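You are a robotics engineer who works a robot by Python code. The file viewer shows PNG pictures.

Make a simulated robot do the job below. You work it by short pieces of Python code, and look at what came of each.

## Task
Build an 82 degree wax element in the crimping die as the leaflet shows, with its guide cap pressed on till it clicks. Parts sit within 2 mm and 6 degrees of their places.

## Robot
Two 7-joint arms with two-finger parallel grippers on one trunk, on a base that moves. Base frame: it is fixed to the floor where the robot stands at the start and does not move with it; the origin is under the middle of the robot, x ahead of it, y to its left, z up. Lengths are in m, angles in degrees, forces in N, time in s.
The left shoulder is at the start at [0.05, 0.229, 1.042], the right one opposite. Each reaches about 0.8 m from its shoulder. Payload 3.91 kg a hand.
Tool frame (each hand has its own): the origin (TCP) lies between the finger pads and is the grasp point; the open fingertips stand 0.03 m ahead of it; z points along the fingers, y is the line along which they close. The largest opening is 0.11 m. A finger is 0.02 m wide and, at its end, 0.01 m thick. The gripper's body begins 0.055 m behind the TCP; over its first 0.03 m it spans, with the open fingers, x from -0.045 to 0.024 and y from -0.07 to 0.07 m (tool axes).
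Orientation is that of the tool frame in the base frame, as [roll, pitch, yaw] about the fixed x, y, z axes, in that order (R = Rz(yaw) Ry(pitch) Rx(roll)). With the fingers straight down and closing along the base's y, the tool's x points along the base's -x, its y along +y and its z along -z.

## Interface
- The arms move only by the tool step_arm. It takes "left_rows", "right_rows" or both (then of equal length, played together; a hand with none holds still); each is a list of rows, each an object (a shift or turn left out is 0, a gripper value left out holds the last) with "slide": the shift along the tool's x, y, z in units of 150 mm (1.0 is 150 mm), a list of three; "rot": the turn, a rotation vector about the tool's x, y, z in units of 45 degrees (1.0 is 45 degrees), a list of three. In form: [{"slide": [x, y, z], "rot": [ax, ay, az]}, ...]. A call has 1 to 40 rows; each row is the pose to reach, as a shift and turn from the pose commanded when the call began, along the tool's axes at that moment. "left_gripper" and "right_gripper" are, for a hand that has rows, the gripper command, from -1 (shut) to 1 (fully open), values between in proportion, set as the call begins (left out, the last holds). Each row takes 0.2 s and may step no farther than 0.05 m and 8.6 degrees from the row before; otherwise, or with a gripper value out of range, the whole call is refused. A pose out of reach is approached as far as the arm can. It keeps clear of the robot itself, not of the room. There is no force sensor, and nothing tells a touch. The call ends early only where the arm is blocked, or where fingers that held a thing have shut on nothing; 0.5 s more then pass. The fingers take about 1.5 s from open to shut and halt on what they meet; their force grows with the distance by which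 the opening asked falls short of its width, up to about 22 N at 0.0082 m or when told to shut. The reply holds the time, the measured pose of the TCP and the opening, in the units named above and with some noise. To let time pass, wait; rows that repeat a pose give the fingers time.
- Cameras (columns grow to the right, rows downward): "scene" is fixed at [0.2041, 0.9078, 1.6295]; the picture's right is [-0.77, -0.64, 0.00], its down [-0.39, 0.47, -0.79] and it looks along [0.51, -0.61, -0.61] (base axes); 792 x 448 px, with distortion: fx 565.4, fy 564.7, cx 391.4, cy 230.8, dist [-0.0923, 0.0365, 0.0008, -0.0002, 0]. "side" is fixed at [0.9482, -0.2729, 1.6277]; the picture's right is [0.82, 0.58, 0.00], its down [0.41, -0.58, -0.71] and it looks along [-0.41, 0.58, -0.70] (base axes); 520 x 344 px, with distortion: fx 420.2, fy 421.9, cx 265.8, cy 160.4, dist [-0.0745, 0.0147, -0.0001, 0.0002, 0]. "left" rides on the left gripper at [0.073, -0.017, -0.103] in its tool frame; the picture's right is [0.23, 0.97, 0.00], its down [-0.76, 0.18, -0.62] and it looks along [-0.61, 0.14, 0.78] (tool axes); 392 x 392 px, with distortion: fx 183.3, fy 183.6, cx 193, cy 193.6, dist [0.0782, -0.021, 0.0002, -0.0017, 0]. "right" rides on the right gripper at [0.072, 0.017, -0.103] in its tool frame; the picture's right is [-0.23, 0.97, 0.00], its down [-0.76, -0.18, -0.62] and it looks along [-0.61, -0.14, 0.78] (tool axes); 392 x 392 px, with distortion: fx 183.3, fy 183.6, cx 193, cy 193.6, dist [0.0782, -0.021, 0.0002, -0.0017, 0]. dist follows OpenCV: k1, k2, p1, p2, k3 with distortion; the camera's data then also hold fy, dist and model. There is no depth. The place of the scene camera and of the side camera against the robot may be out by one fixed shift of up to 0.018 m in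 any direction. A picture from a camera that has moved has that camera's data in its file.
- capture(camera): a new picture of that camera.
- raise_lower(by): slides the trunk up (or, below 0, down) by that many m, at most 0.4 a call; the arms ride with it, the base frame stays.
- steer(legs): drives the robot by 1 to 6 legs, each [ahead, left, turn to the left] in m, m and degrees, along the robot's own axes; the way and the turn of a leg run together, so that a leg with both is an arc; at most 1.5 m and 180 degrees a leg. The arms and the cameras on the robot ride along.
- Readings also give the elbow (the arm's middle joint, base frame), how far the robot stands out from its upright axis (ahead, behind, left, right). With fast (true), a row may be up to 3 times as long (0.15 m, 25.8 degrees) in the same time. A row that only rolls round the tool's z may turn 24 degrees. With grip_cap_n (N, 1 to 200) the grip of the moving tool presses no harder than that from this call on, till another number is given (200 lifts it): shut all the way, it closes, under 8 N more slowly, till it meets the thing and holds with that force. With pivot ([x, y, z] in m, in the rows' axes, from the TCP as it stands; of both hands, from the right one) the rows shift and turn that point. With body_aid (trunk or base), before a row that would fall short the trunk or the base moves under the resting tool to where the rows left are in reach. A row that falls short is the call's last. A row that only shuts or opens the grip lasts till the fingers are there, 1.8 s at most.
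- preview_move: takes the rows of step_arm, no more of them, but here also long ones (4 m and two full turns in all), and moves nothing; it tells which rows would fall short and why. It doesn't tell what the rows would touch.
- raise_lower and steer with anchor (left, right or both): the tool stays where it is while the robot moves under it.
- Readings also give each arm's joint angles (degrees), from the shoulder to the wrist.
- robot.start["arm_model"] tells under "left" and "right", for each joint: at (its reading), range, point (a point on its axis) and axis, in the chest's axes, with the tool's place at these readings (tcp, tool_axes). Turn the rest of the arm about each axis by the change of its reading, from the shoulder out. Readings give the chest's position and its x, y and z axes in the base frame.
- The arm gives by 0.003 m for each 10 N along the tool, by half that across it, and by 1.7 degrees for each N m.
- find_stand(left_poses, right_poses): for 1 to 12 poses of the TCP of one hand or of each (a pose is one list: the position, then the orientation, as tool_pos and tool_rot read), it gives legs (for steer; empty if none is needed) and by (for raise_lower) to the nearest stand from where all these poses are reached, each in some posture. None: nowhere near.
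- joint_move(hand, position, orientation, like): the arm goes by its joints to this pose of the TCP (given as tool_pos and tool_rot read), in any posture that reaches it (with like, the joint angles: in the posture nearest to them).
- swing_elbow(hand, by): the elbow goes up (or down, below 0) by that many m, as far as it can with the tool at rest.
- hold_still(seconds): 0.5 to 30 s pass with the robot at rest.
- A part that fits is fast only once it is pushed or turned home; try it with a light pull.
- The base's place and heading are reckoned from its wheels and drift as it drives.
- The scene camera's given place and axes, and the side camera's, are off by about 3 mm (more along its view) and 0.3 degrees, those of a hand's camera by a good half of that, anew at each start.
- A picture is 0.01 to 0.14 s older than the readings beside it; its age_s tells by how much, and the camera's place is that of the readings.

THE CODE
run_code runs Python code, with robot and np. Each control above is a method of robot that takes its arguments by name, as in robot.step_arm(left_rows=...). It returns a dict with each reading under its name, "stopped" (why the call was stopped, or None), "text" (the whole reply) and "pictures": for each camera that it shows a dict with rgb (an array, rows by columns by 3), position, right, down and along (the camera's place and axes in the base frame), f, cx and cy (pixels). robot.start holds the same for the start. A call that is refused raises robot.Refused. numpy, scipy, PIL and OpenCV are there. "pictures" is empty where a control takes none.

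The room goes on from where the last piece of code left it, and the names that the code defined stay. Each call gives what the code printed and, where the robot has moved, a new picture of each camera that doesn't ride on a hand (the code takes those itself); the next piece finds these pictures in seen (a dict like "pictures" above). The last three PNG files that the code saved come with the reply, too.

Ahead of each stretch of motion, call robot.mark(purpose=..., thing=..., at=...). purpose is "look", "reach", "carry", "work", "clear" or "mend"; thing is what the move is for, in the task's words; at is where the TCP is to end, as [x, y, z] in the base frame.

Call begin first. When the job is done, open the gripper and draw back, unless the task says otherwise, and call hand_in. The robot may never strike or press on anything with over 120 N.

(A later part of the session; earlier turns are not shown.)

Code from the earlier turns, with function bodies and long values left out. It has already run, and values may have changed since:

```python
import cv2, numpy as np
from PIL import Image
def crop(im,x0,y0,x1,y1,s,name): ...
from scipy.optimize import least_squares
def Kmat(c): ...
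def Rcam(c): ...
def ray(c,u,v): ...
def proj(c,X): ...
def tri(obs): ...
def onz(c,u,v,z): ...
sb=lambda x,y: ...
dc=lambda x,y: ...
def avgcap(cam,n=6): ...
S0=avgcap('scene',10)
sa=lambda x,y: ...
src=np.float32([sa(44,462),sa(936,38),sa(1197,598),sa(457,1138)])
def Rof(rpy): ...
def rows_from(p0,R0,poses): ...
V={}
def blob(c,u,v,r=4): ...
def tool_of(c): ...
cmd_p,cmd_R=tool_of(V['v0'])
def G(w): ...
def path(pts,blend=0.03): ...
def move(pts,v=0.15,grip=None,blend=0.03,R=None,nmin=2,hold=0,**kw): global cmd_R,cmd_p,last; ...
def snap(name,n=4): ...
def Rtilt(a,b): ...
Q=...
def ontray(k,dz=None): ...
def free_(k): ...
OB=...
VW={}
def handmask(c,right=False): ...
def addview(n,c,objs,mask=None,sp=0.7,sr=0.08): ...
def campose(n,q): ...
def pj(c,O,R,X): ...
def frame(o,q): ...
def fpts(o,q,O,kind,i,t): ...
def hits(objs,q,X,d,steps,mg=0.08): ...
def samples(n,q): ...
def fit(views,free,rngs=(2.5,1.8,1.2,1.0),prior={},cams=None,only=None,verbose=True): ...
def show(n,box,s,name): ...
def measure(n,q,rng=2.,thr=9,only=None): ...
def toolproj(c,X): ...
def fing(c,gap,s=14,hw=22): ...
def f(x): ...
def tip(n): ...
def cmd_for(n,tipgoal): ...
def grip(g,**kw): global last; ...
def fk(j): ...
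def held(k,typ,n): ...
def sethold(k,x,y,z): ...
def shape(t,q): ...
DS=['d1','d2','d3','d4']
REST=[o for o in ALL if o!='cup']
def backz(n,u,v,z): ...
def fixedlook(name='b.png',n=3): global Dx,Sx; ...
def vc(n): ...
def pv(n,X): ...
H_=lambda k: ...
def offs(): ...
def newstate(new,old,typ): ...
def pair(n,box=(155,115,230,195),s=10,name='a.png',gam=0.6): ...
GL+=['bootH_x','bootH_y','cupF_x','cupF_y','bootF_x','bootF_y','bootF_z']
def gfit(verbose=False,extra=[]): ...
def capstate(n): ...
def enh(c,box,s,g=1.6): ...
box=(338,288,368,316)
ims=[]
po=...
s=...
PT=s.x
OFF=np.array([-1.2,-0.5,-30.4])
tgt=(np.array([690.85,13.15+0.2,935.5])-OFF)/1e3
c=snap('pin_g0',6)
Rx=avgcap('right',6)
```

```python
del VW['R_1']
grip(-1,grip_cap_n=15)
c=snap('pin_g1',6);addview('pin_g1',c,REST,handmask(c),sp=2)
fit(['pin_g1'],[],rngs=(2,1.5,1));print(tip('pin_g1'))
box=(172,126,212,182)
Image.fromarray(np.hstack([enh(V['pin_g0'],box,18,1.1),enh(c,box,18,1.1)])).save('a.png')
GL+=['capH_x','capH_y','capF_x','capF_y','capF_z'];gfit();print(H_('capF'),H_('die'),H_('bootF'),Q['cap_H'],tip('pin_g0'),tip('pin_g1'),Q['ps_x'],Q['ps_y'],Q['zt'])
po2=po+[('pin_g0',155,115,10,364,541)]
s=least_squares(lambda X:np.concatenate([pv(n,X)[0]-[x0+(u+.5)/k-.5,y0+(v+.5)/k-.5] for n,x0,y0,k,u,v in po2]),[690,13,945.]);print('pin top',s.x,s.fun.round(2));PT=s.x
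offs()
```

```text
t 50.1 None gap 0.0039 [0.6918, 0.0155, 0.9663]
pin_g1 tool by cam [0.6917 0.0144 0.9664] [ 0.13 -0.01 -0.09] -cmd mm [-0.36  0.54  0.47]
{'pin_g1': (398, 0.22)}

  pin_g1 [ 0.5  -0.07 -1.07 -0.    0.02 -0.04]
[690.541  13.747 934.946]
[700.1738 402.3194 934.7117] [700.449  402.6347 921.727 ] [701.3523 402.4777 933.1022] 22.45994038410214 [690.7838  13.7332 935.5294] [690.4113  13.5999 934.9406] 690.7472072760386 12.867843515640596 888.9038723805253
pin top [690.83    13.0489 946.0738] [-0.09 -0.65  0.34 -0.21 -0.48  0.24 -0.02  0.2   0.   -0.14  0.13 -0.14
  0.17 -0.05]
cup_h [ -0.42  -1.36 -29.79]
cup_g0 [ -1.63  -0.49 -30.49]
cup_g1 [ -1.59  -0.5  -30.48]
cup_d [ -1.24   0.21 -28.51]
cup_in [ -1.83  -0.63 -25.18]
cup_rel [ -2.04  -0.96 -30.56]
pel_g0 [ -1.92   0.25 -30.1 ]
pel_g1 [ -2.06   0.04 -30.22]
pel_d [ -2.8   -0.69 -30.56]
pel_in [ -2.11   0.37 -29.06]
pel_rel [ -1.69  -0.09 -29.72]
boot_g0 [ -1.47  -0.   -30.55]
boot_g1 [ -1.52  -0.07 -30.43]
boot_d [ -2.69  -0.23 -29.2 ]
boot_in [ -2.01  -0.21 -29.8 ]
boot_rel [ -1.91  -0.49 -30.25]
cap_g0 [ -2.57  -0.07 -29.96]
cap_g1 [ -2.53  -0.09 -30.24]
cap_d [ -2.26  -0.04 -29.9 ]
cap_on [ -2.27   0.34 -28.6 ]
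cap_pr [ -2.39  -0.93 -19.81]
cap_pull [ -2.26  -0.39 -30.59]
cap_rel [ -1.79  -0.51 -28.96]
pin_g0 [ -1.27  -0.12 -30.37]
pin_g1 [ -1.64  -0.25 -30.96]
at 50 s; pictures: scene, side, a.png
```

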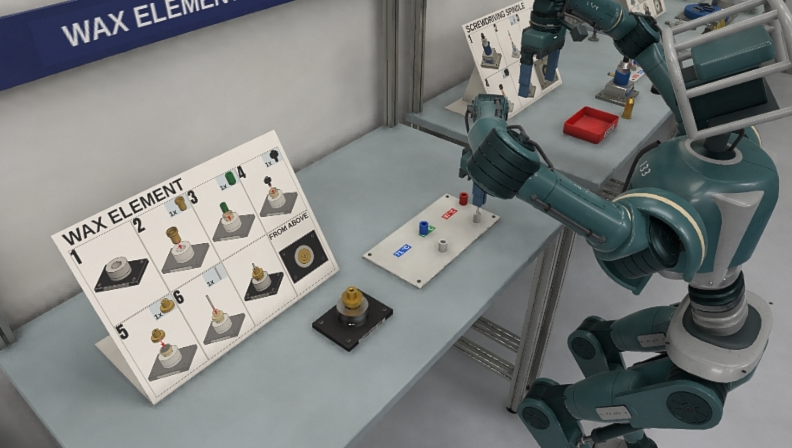

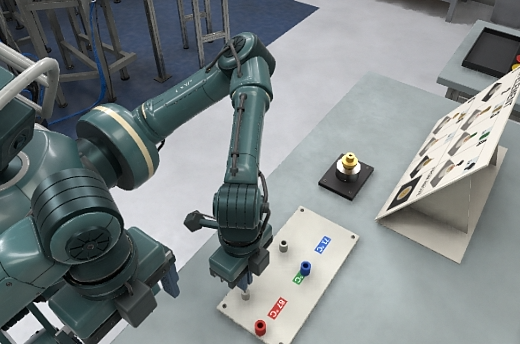

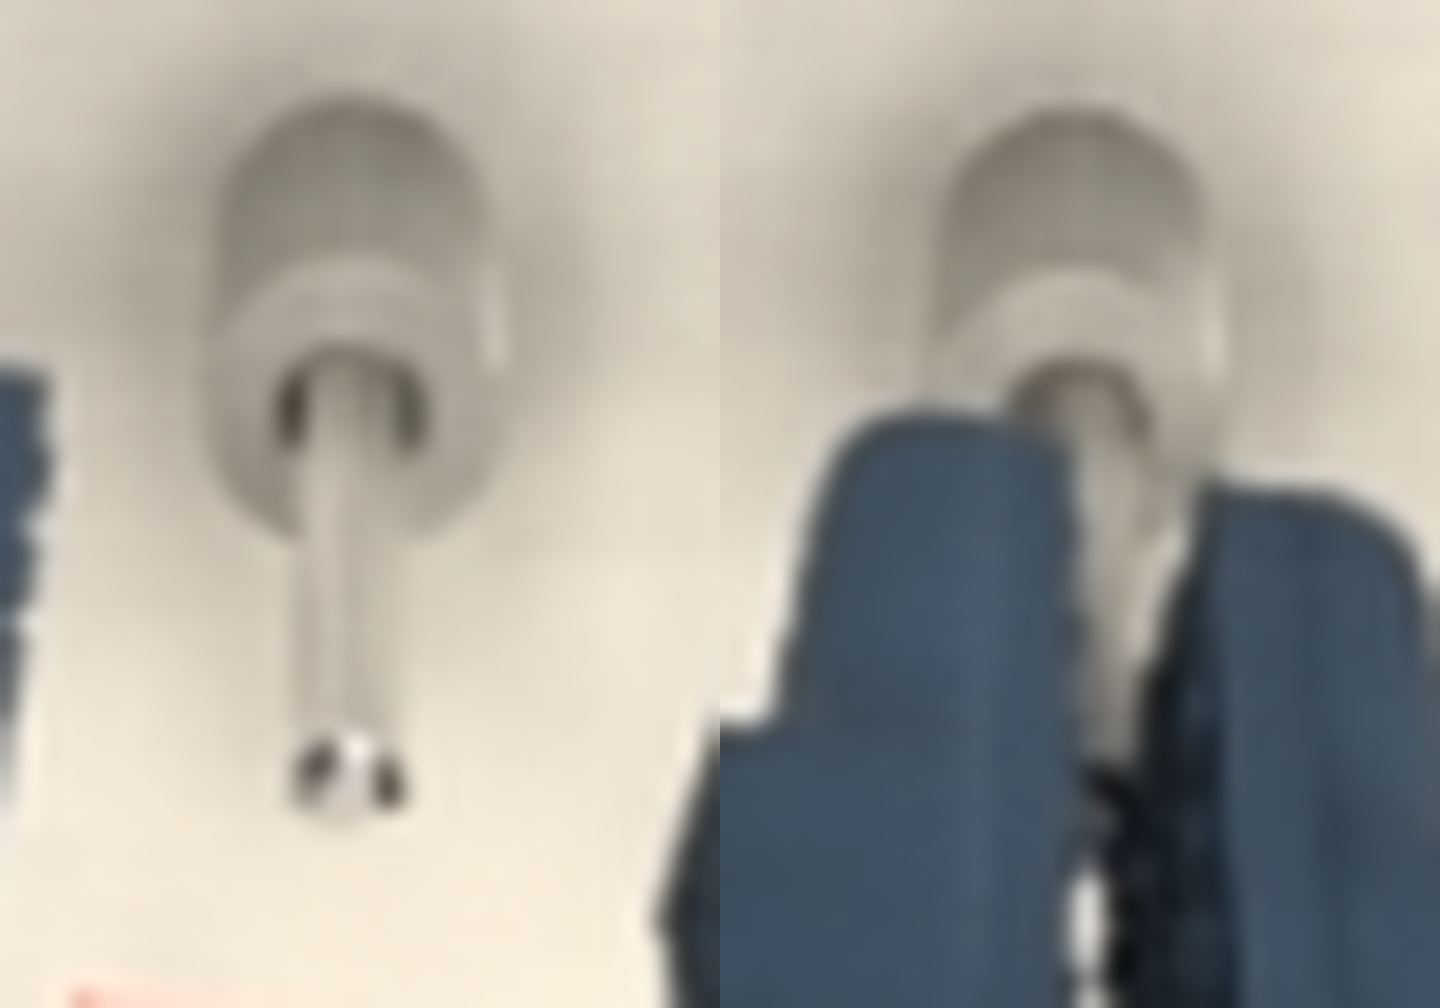

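```python
REST.remove('pin');sethold('pinH',0.35,-0.2,Q['zt']-935.1);Q['pin_r']=2.4
OFFD=np.array([-2.3,-0.2,-29.7]);ctop=Q['capF_z']+Q['cap_H']
tgt=(np.array([Q['capF_x']+0.15,Q['capF_y'],ctop+4])-H_('pinH')-OFFD)/1e3
robot.mark(purpose="carry",thing="steel piston into the guide cap",at=(tgt-[0,0,0.045]).tolist())
move([[*cmd_p[:2],tgt[2]+0.015],tgt+[0,0,0.025],tgt],v=0.2,blend=[(0.045,0.05),(0.05,0.018)],hold=1)
c=snap('pin_d',6);addview('pin_d',c,REST+DS+['capF',held('pinH','pinx','pin_d')],handmask(c))
fit(['pin_d'],[],rngs=(3,2,1.5),only=['die','h1','h2']);fit(['pin_d'],[],rngs=(1.2,1))
print('pin',np.round(OB['pinH@pin_d'][1](Q),2),'cap',H_('capF'),ctop,tip('pin_d')-cmd_p*1e3)
held('pinH','pin','pin_d')
pair('pin_d',(170,115,215,170),17,gam=1);fixedlook(n=6)
addview('S_pin_d',Sx,['die','capF','pinH@pin_d']);addview('D_pin_d',Dx,['die','capF','pinH@pin_d'])
Image.fromarray(np.hstack([show('S_pin_d',(336,262,366,306),22,None),show('D_pin_d',(336,130,366,174),22,None)])).save('c.png')
```

```text
t 54.3 stopped None cmd [0.7023 0.4027 1.0371] meas [0.6997, 0.4027, 1.0375] [-180.0, -0.1, 180.0] gap 0.0039 
  joints [-35.0, 111.2, 48.8, 69.6, 102.7, -106.6, -4.0] chest [0.2833, -0.1479, 1.0414] []
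pin_d tool by cam [0.7016 0.4026 1.0373] [ 0.08 -0.01 -0.02] -cmd mm [-0.66 -0.13  0.22]
{'pin_d': (155, 0.11)}

  pin_d [ 0.17  0.04 -0.16 -0.04  0.   -0.04]
{'pin_d': (411, 0.18)}

  pin_d [-0.01  0.03 -0.14 -0.04 -0.03 -0.01]
pin [700.27 401.87 960.63   0.13  -0.01] cap [700.1738 402.3194 934.7117] 957.1716044904481 [ -2.2428  -0.6552 -30.2364]
at 54 s; pictures: scene, side, a.png, b.png, c.png
```

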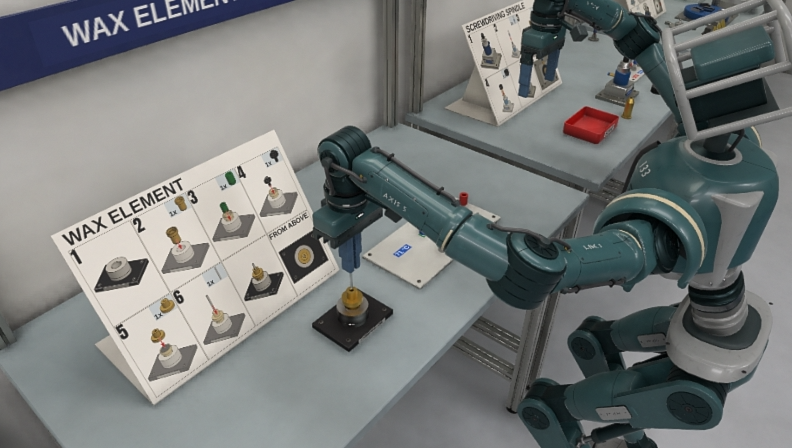

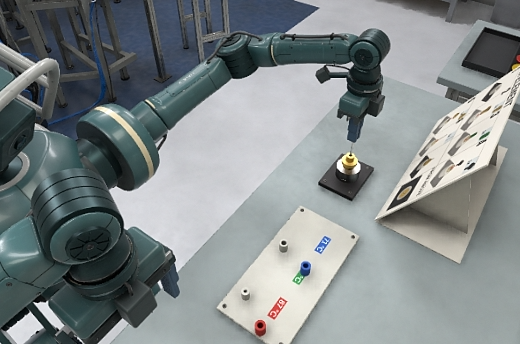

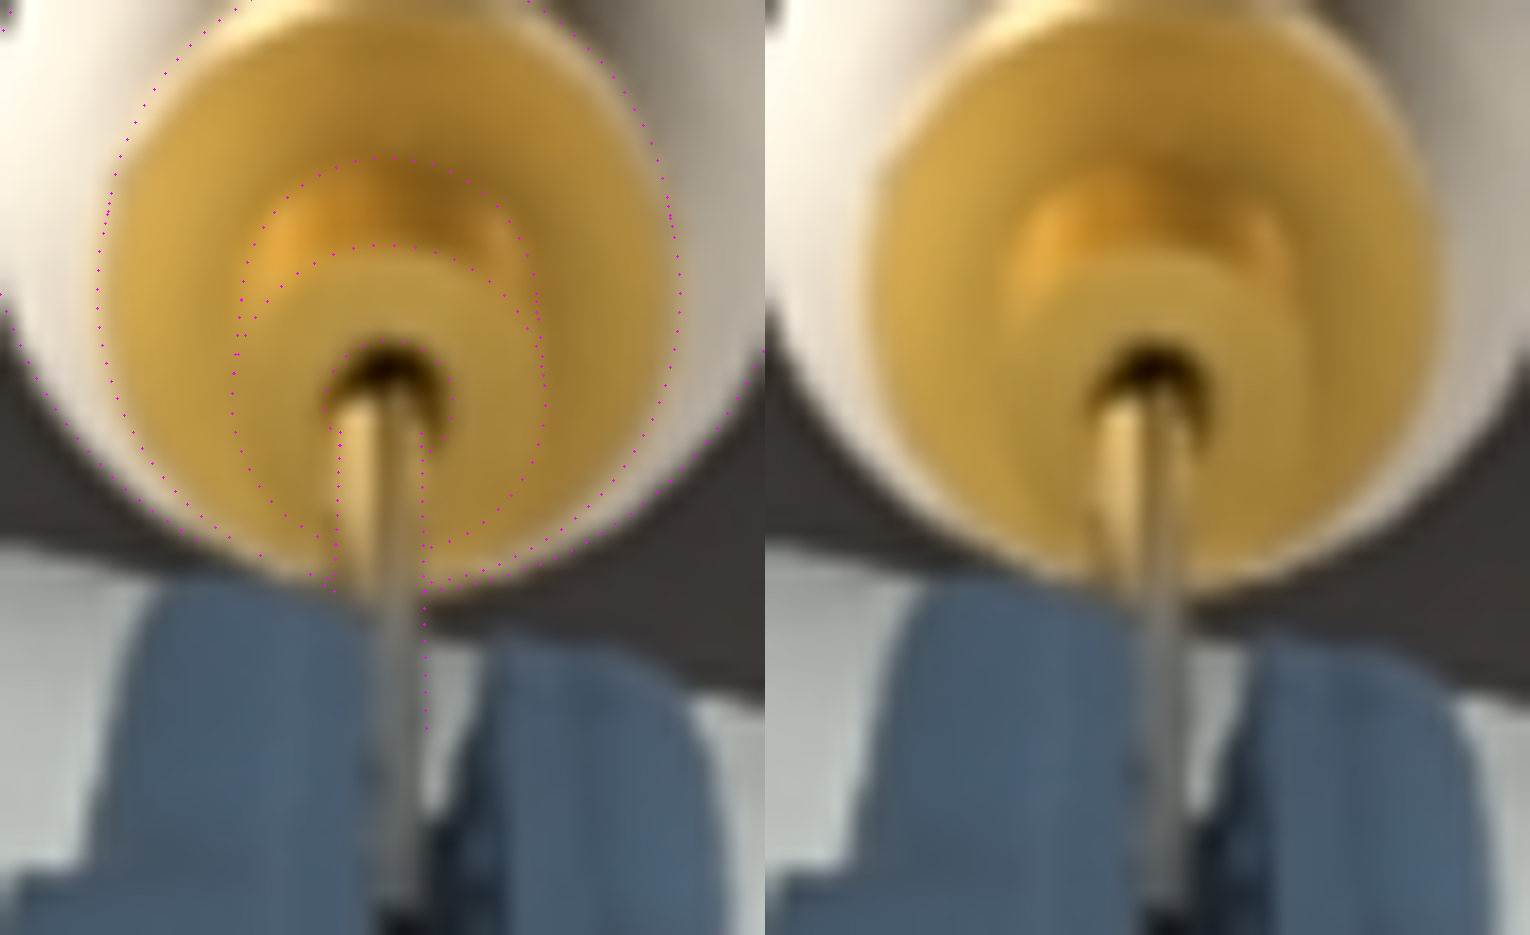

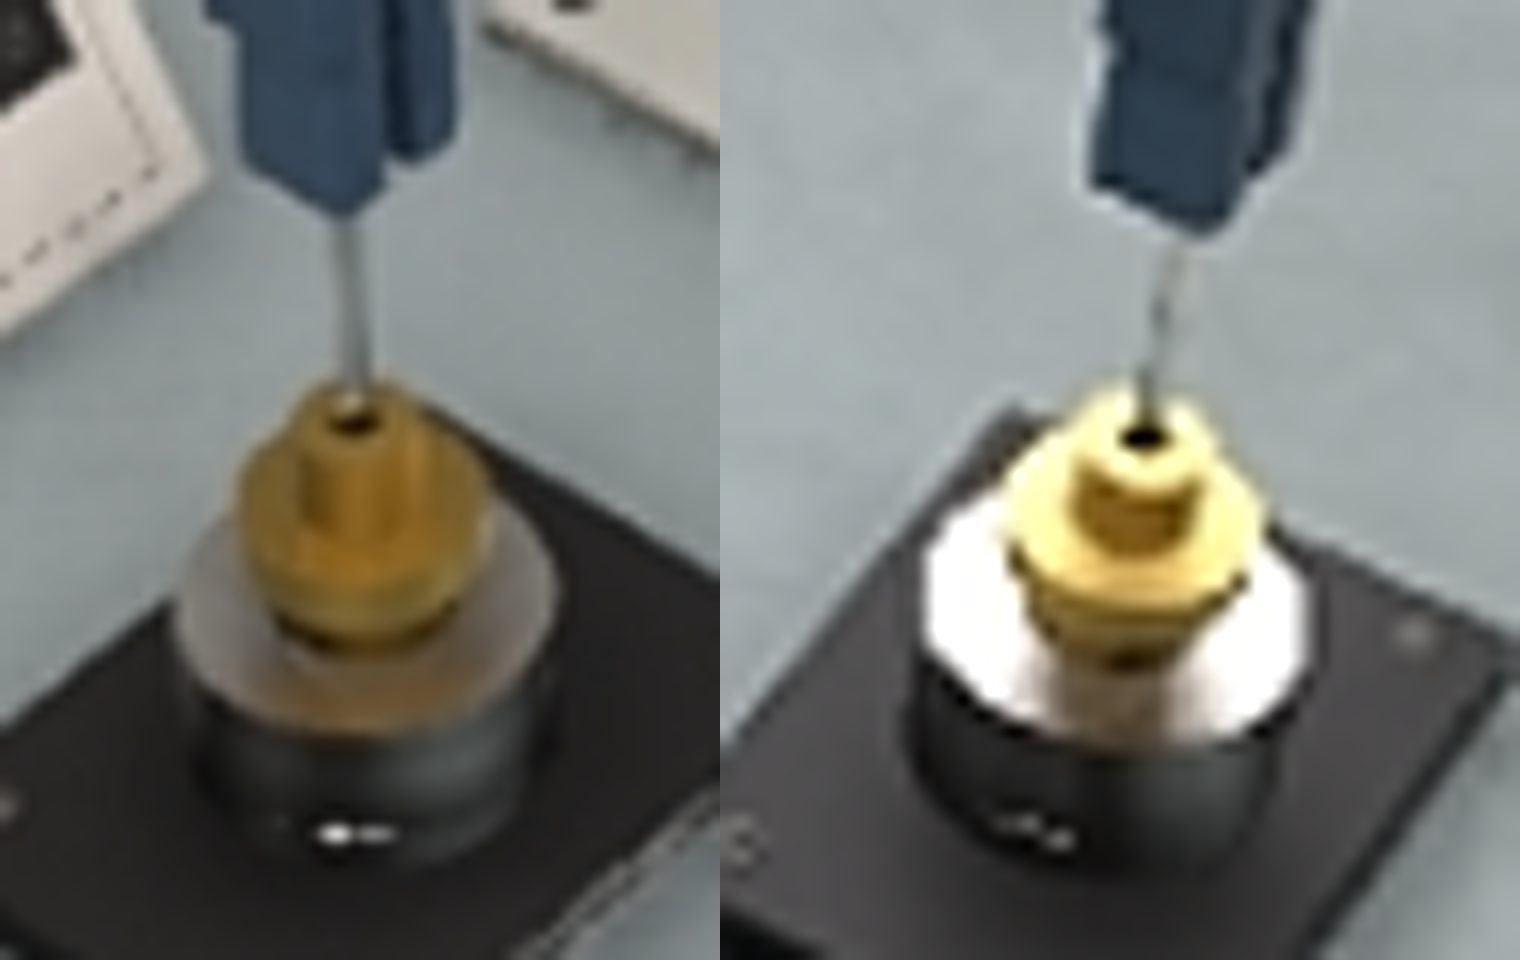

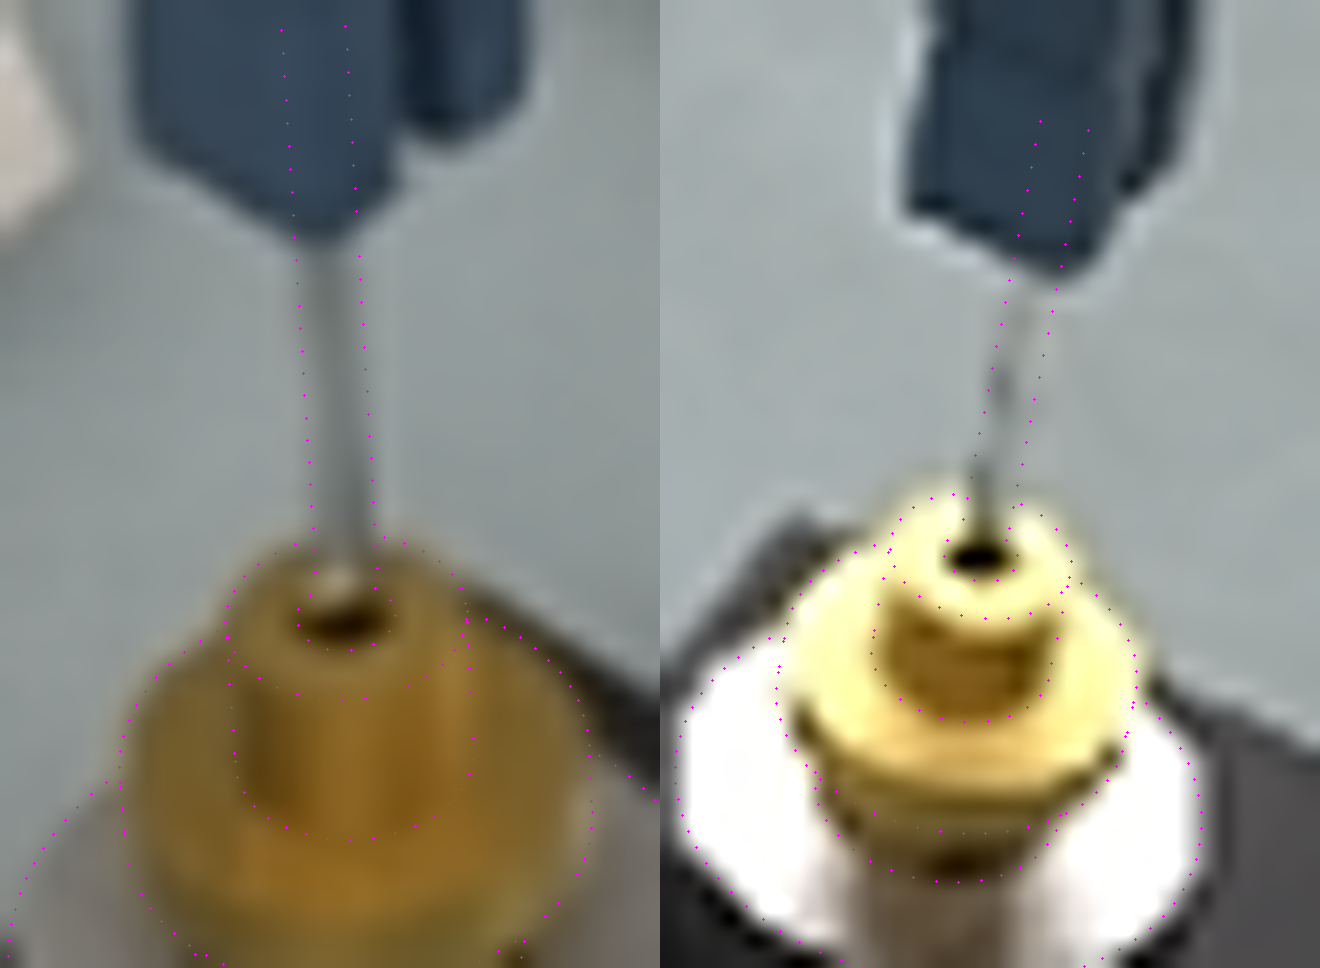

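```python
del VW['S_pin_d'],VW['D_pin_d'];held('pinH','pinx','pin_d')
z0=cmd_p[2]
tgt=cmd_p+np.array([0.15,0.35,-23])/1e3
robot.mark(purpose="carry",thing="steel piston into the guide cap",at=[tgt[0],tgt[1],z0-0.045])
move([[*tgt[:2],z0-0.003],tgt],v=0.025,blend=0.002)
def pinstate(n):
    c=snap(n,6);addview(n,c,REST+DS+['capF',held('pinH','pinx',n)],handmask(c))
    fit([n],[],rngs=(3,2,1.5),only=['die','h1','h2'],verbose=False);fit([n],[],rngs=(1.2,1))
    print('pin',np.round(OB['pinH@'+n][1](Q),2),'cap',H_('capF'),'tip',tip(n),tip(n)-cmd_p*1e3)
    box=(172,126,212,182);Image.fromarray(np.hstack([enh(V['pin_d'],box,18,1.2),enh(c,box,18,1.2)])).save('a.png');fixedlook()
pinstate('pin_in1')
```

```text
t 56.2 stopped None cmd [0.7024 0.4031 1.0141] meas [0.7027, 0.4034, 1.0156] [-180.0, -0.1, 180.0] gap 0.0039 
  joints [-36.1, 109.5, 47.7, 71.9, 102.2, -104.0, -3.2] chest [0.2833, -0.148, 1.0413] []
pin_in1 tool by cam [0.7036 0.4035 1.016 ] [ 0.11  0.   -0.13] -cmd mm [1.14 0.4  1.9 ]
{'pin_in1': (411, 0.27)}

  pin_in1 [-0.96 -0.67 -1.21 -0.08 -0.01 -0.05]
pin [701.24 401.84 938.22   0.15   0.06] cap [700.1738 402.3194 934.7117] tip [701.0151 402.0832 984.4143] [ -1.4087  -0.9861 -29.6534]
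at 56 s; pictures: scene, side, a.png, b.png
```

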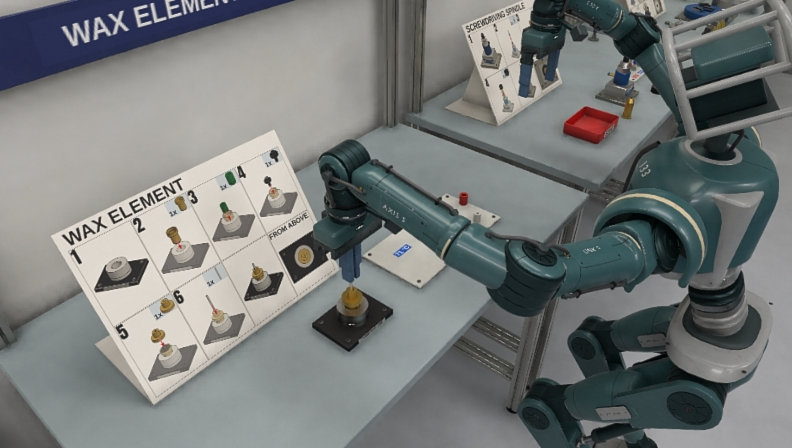

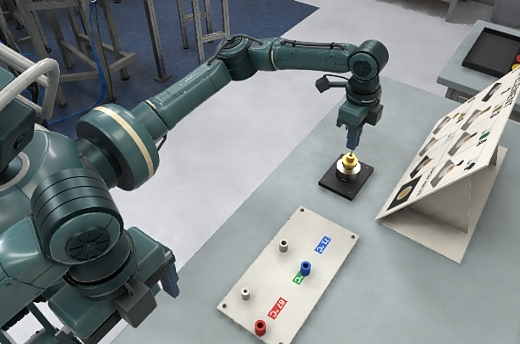

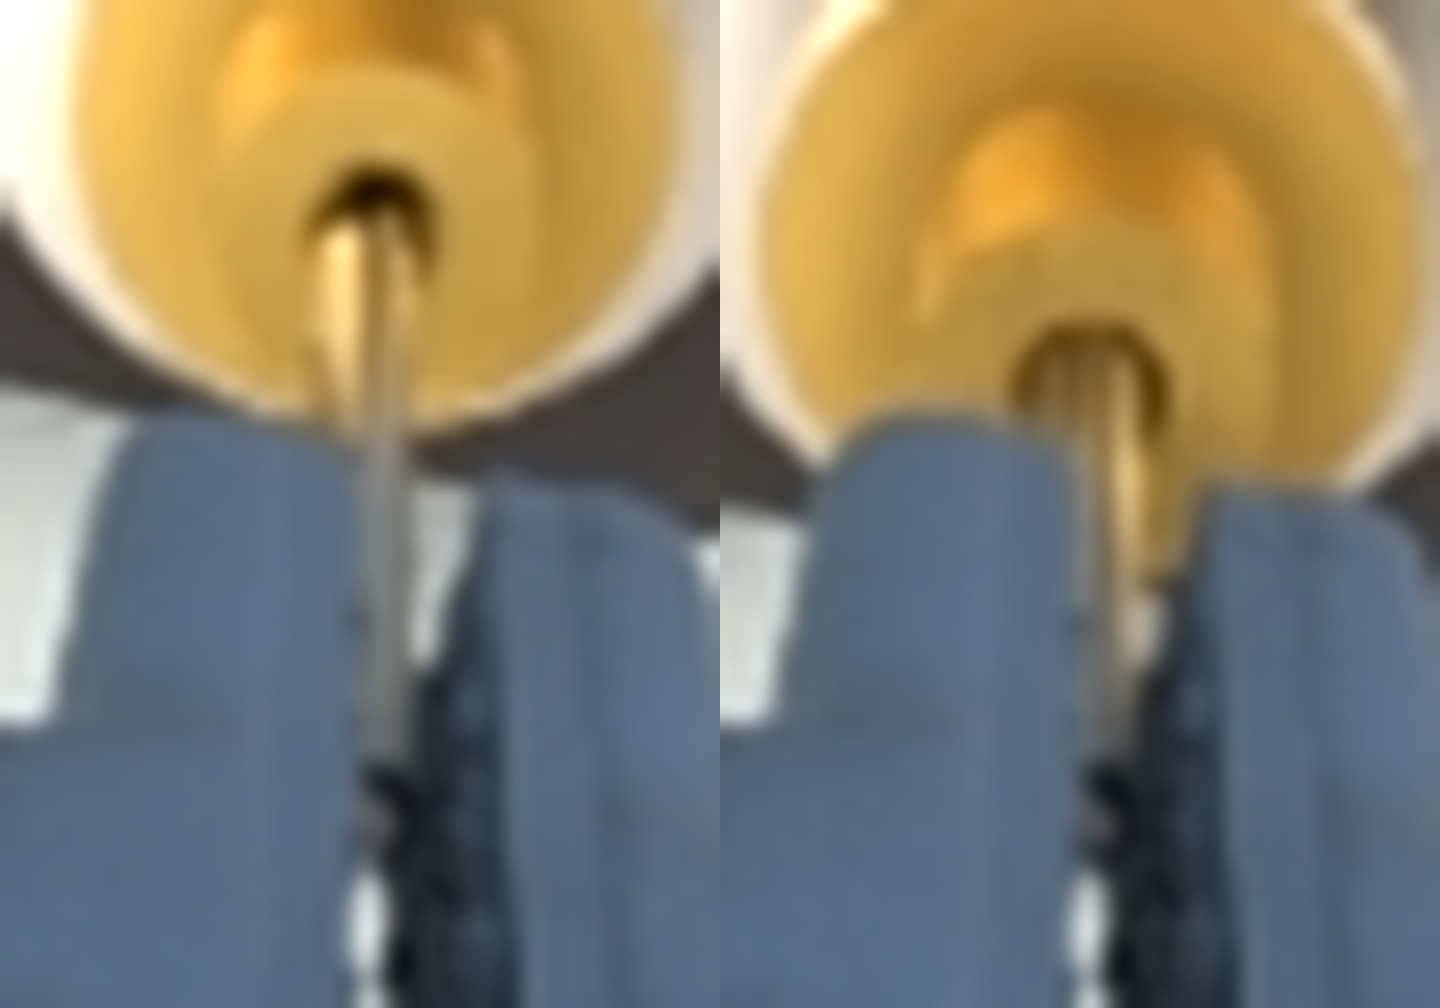

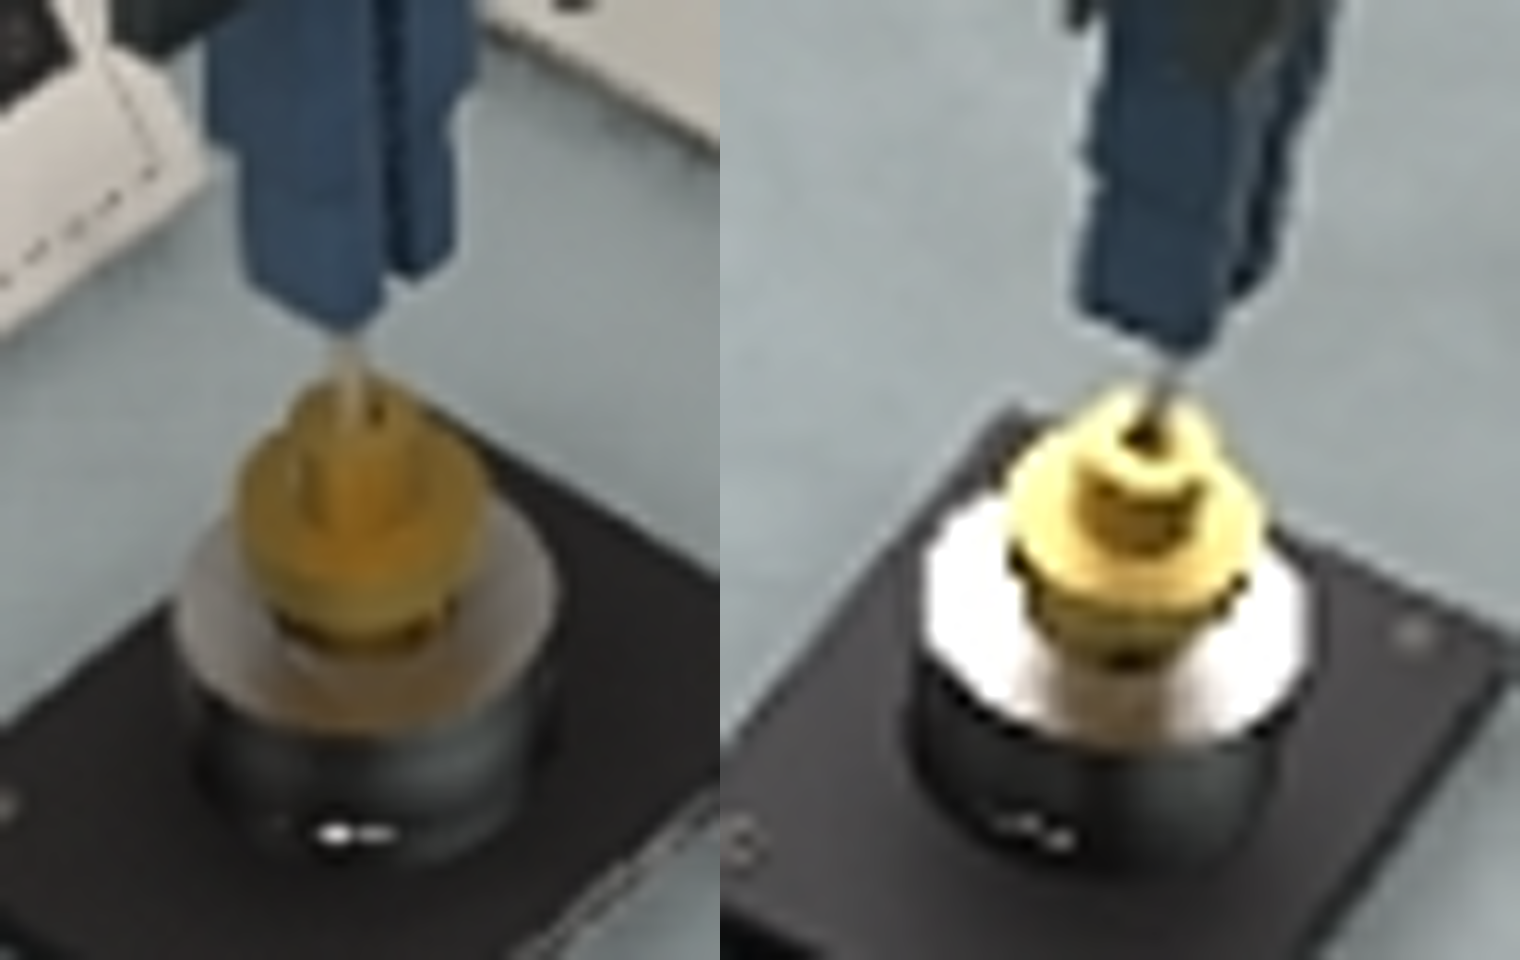

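```python
tgt=cmd_p+np.array([-0.2,0.0,-25.4])/1e3
robot.mark(purpose="work",thing="push the piston home in the boot",at=tgt.tolist())
move([tgt],v=0.028)
pinstate('pin_in2')
```

```text
t 58.1 stopped None cmd [0.7022 0.4031 0.9887] meas [0.702, 0.403, 0.9933] [179.9, 0.3, -180.0] gap 0.0039 
  joints [-37.0, 107.5, 46.7, 74.5, 101.4, -101.3, -2.4] chest [0.2829, -0.1484, 1.0415] []
pin_in2 tool by cam [0.7019 0.4017 0.993 ] [ 0.04 -0.12 -0.04] -cmd mm [-0.32 -1.39  4.37]
{'pin_in2': (401, 0.19)}

  pin_in2 [ 0.2   1.11  0.02 -0.01 -0.09  0.  ]
pin [701.12 402.19 916.63  -0.04  -0.07] cap [700.1738 402.3194 934.7117] tip [700.738  402.3286 962.8268] [ -1.4857  -0.7408 -25.8409]
at 58 s; pictures: scene, side, a.png, b.png
```

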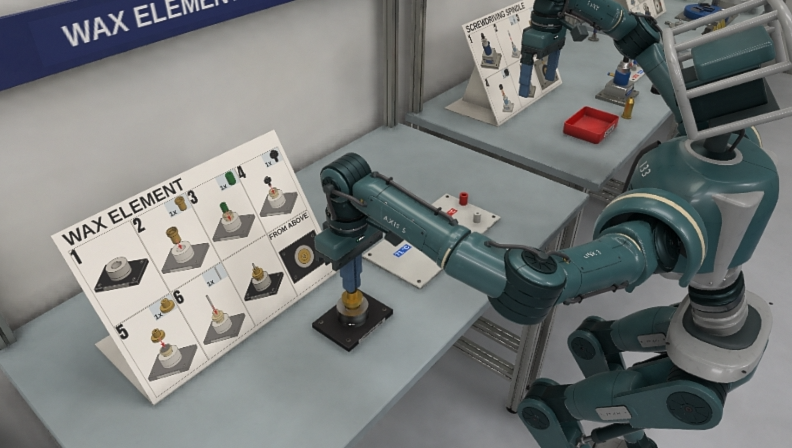

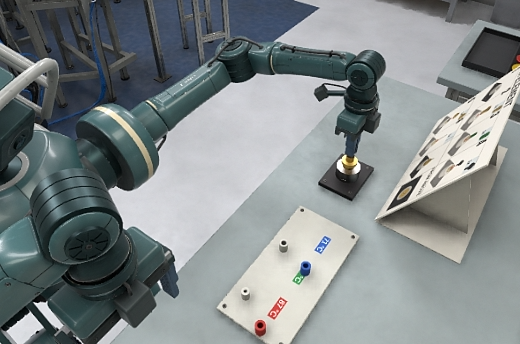

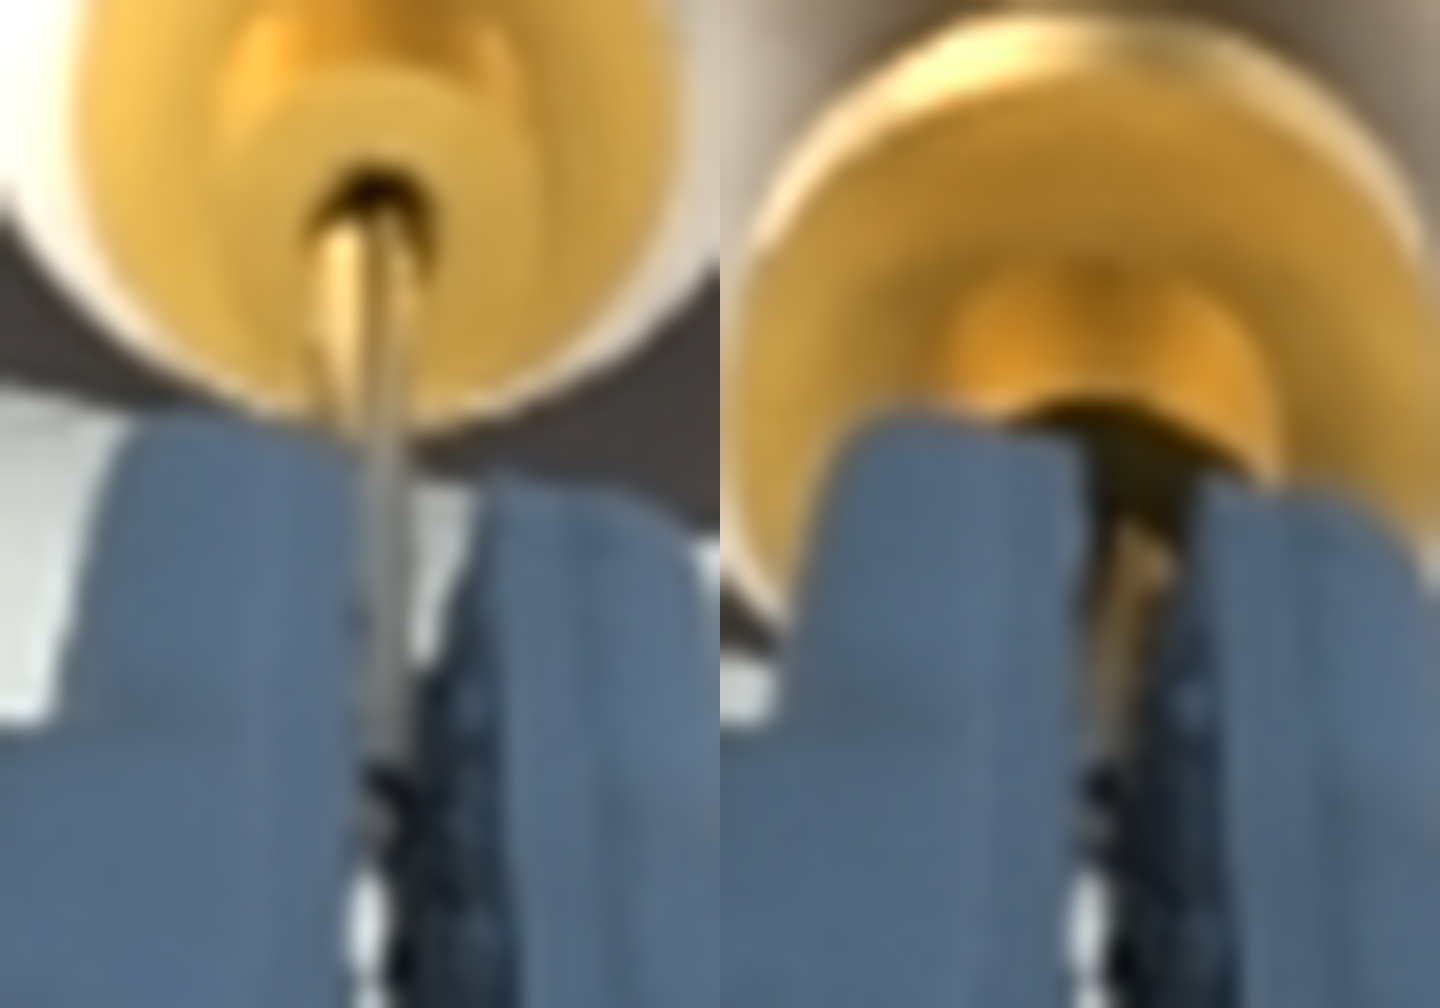

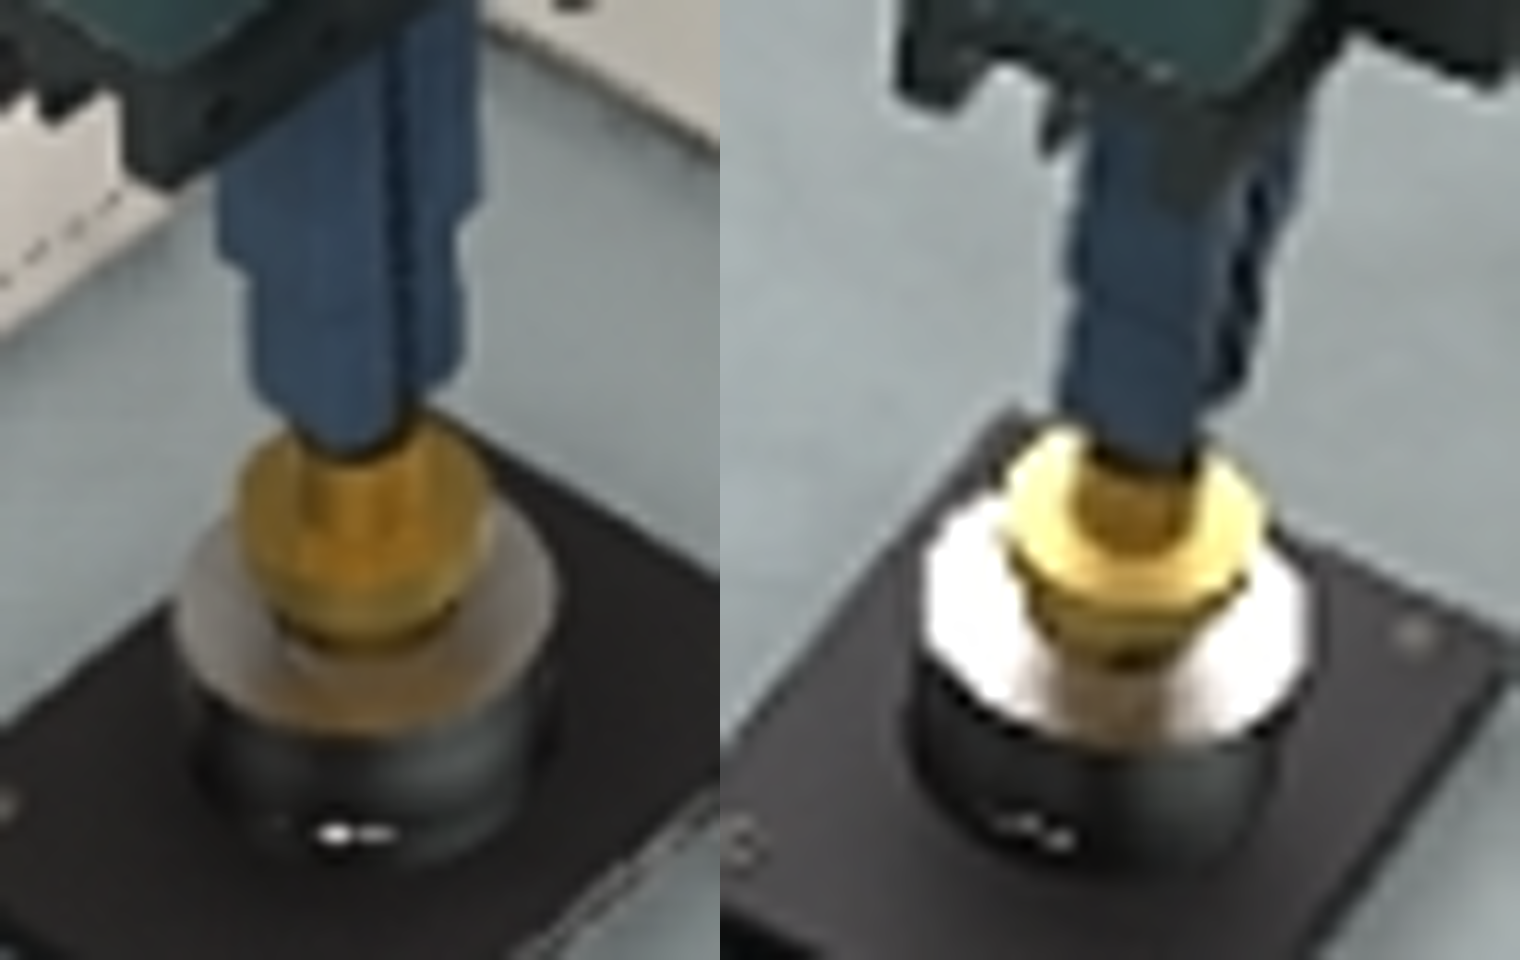

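```python
robot.mark(purpose="clear",thing="piston of the wax element",at=(cmd_p+[0,0,0.003]).tolist())
move([cmd_p+[0,0,0.003]],v=0.015,grip=G(0.04),grip_cap_n=200)
c=snap('pin_rel',6);newstate('capG','capF','cap');OB['pinG']=('pinx',free_('pinG'));Q.update(pinG_x=700.6,pinG_y=402.3,pinG_z=916.6)
addview('pin_rel',c,REST+DS+['capG','pinG'],handmask(c))
fit(['pin_rel'],[],rngs=(3,2,1.5),only=['die','h1','h2'],verbose=False);fit(['pin_rel'],['capG_x','capG_y'],rngs=(1.5,1.2,1));pair('pin_rel',gam=1)
for z in(972,974,976):print(z,(pv('pin_rel',[Q['capG_x'],Q['capG_y'],z])-[155,115]+.5)*10)
# leaflet, undistorted and flattened
un=cv2.undistortPoints(src.reshape(-1,1,2).astype(float),Kmat(S0),S0['dist']).reshape(-1,2)
A_=onz(vc('S'),*src[3],885.);B_=onz(vc('S'),*src[2],885.);wl=np.linalg.norm(A_-B_)
Hn=cv2.getPerspectiveTransform(np.float32([[0,0],[1,0],[1,1],[0,1]]),np.float32(un));asp=np.linalg.norm(Hn[:,0])/np.linalg.norm(Hn[:,1]);print(wl,asp)
def cell(x0,y0,w,h,s=4):
    yy,xx=np.mgrid[:h*s,:w*s];X=(x0+xx/s)/1600;Y=y0/1050+yy/s/1600*asp
    p=np.stack([X,Y,np.ones_like(X)],-1).reshape(-1,3)@Hn.T;uv=pj(S0,np.zeros(3),np.eye(3),p).reshape(h*s,w*s,2).astype(np.float32)
    return np.clip(cv2.remap(S0['img'],uv[...,0],uv[...,1],cv2.INTER_LANCZOS4),0,255).astype(np.uint8)
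Image.fromarray(np.hstack([cell(510,665,190,290),cell(895,650,190,290)])).save('b.png')
```

```text
t 58.8 stopped None cmd [0.7022 0.4031 0.9917] meas [0.7018, 0.4029, 0.9916] [179.9, 0.3, -180.0] gap 0.0402 
  joints [-36.9, 107.4, 46.6, 74.6, 101.3, -101.2, -2.4] chest [0.2833, -0.1479, 1.0413] []
pin_rel tool by cam [0.7028 0.4032 0.9924] [-0.04 -0.33 -0.06] -cmd mm [0.54 0.08 0.76]
{'pin_rel': (459, 0.21)}
capG_x 700.17±0.08; capG_y 402.18±0.08
  pin_rel [-0.39 -0.39 -0.35  0.01  0.02 -0.05]
972 [[375.3829 533.1189]]
974 [[375.359  546.7917]]
976 [[375.3342 560.7678]]
419.01993337152595 1.3997804380063703
at 59 s; pictures: scene, side, a.png, b.png
```

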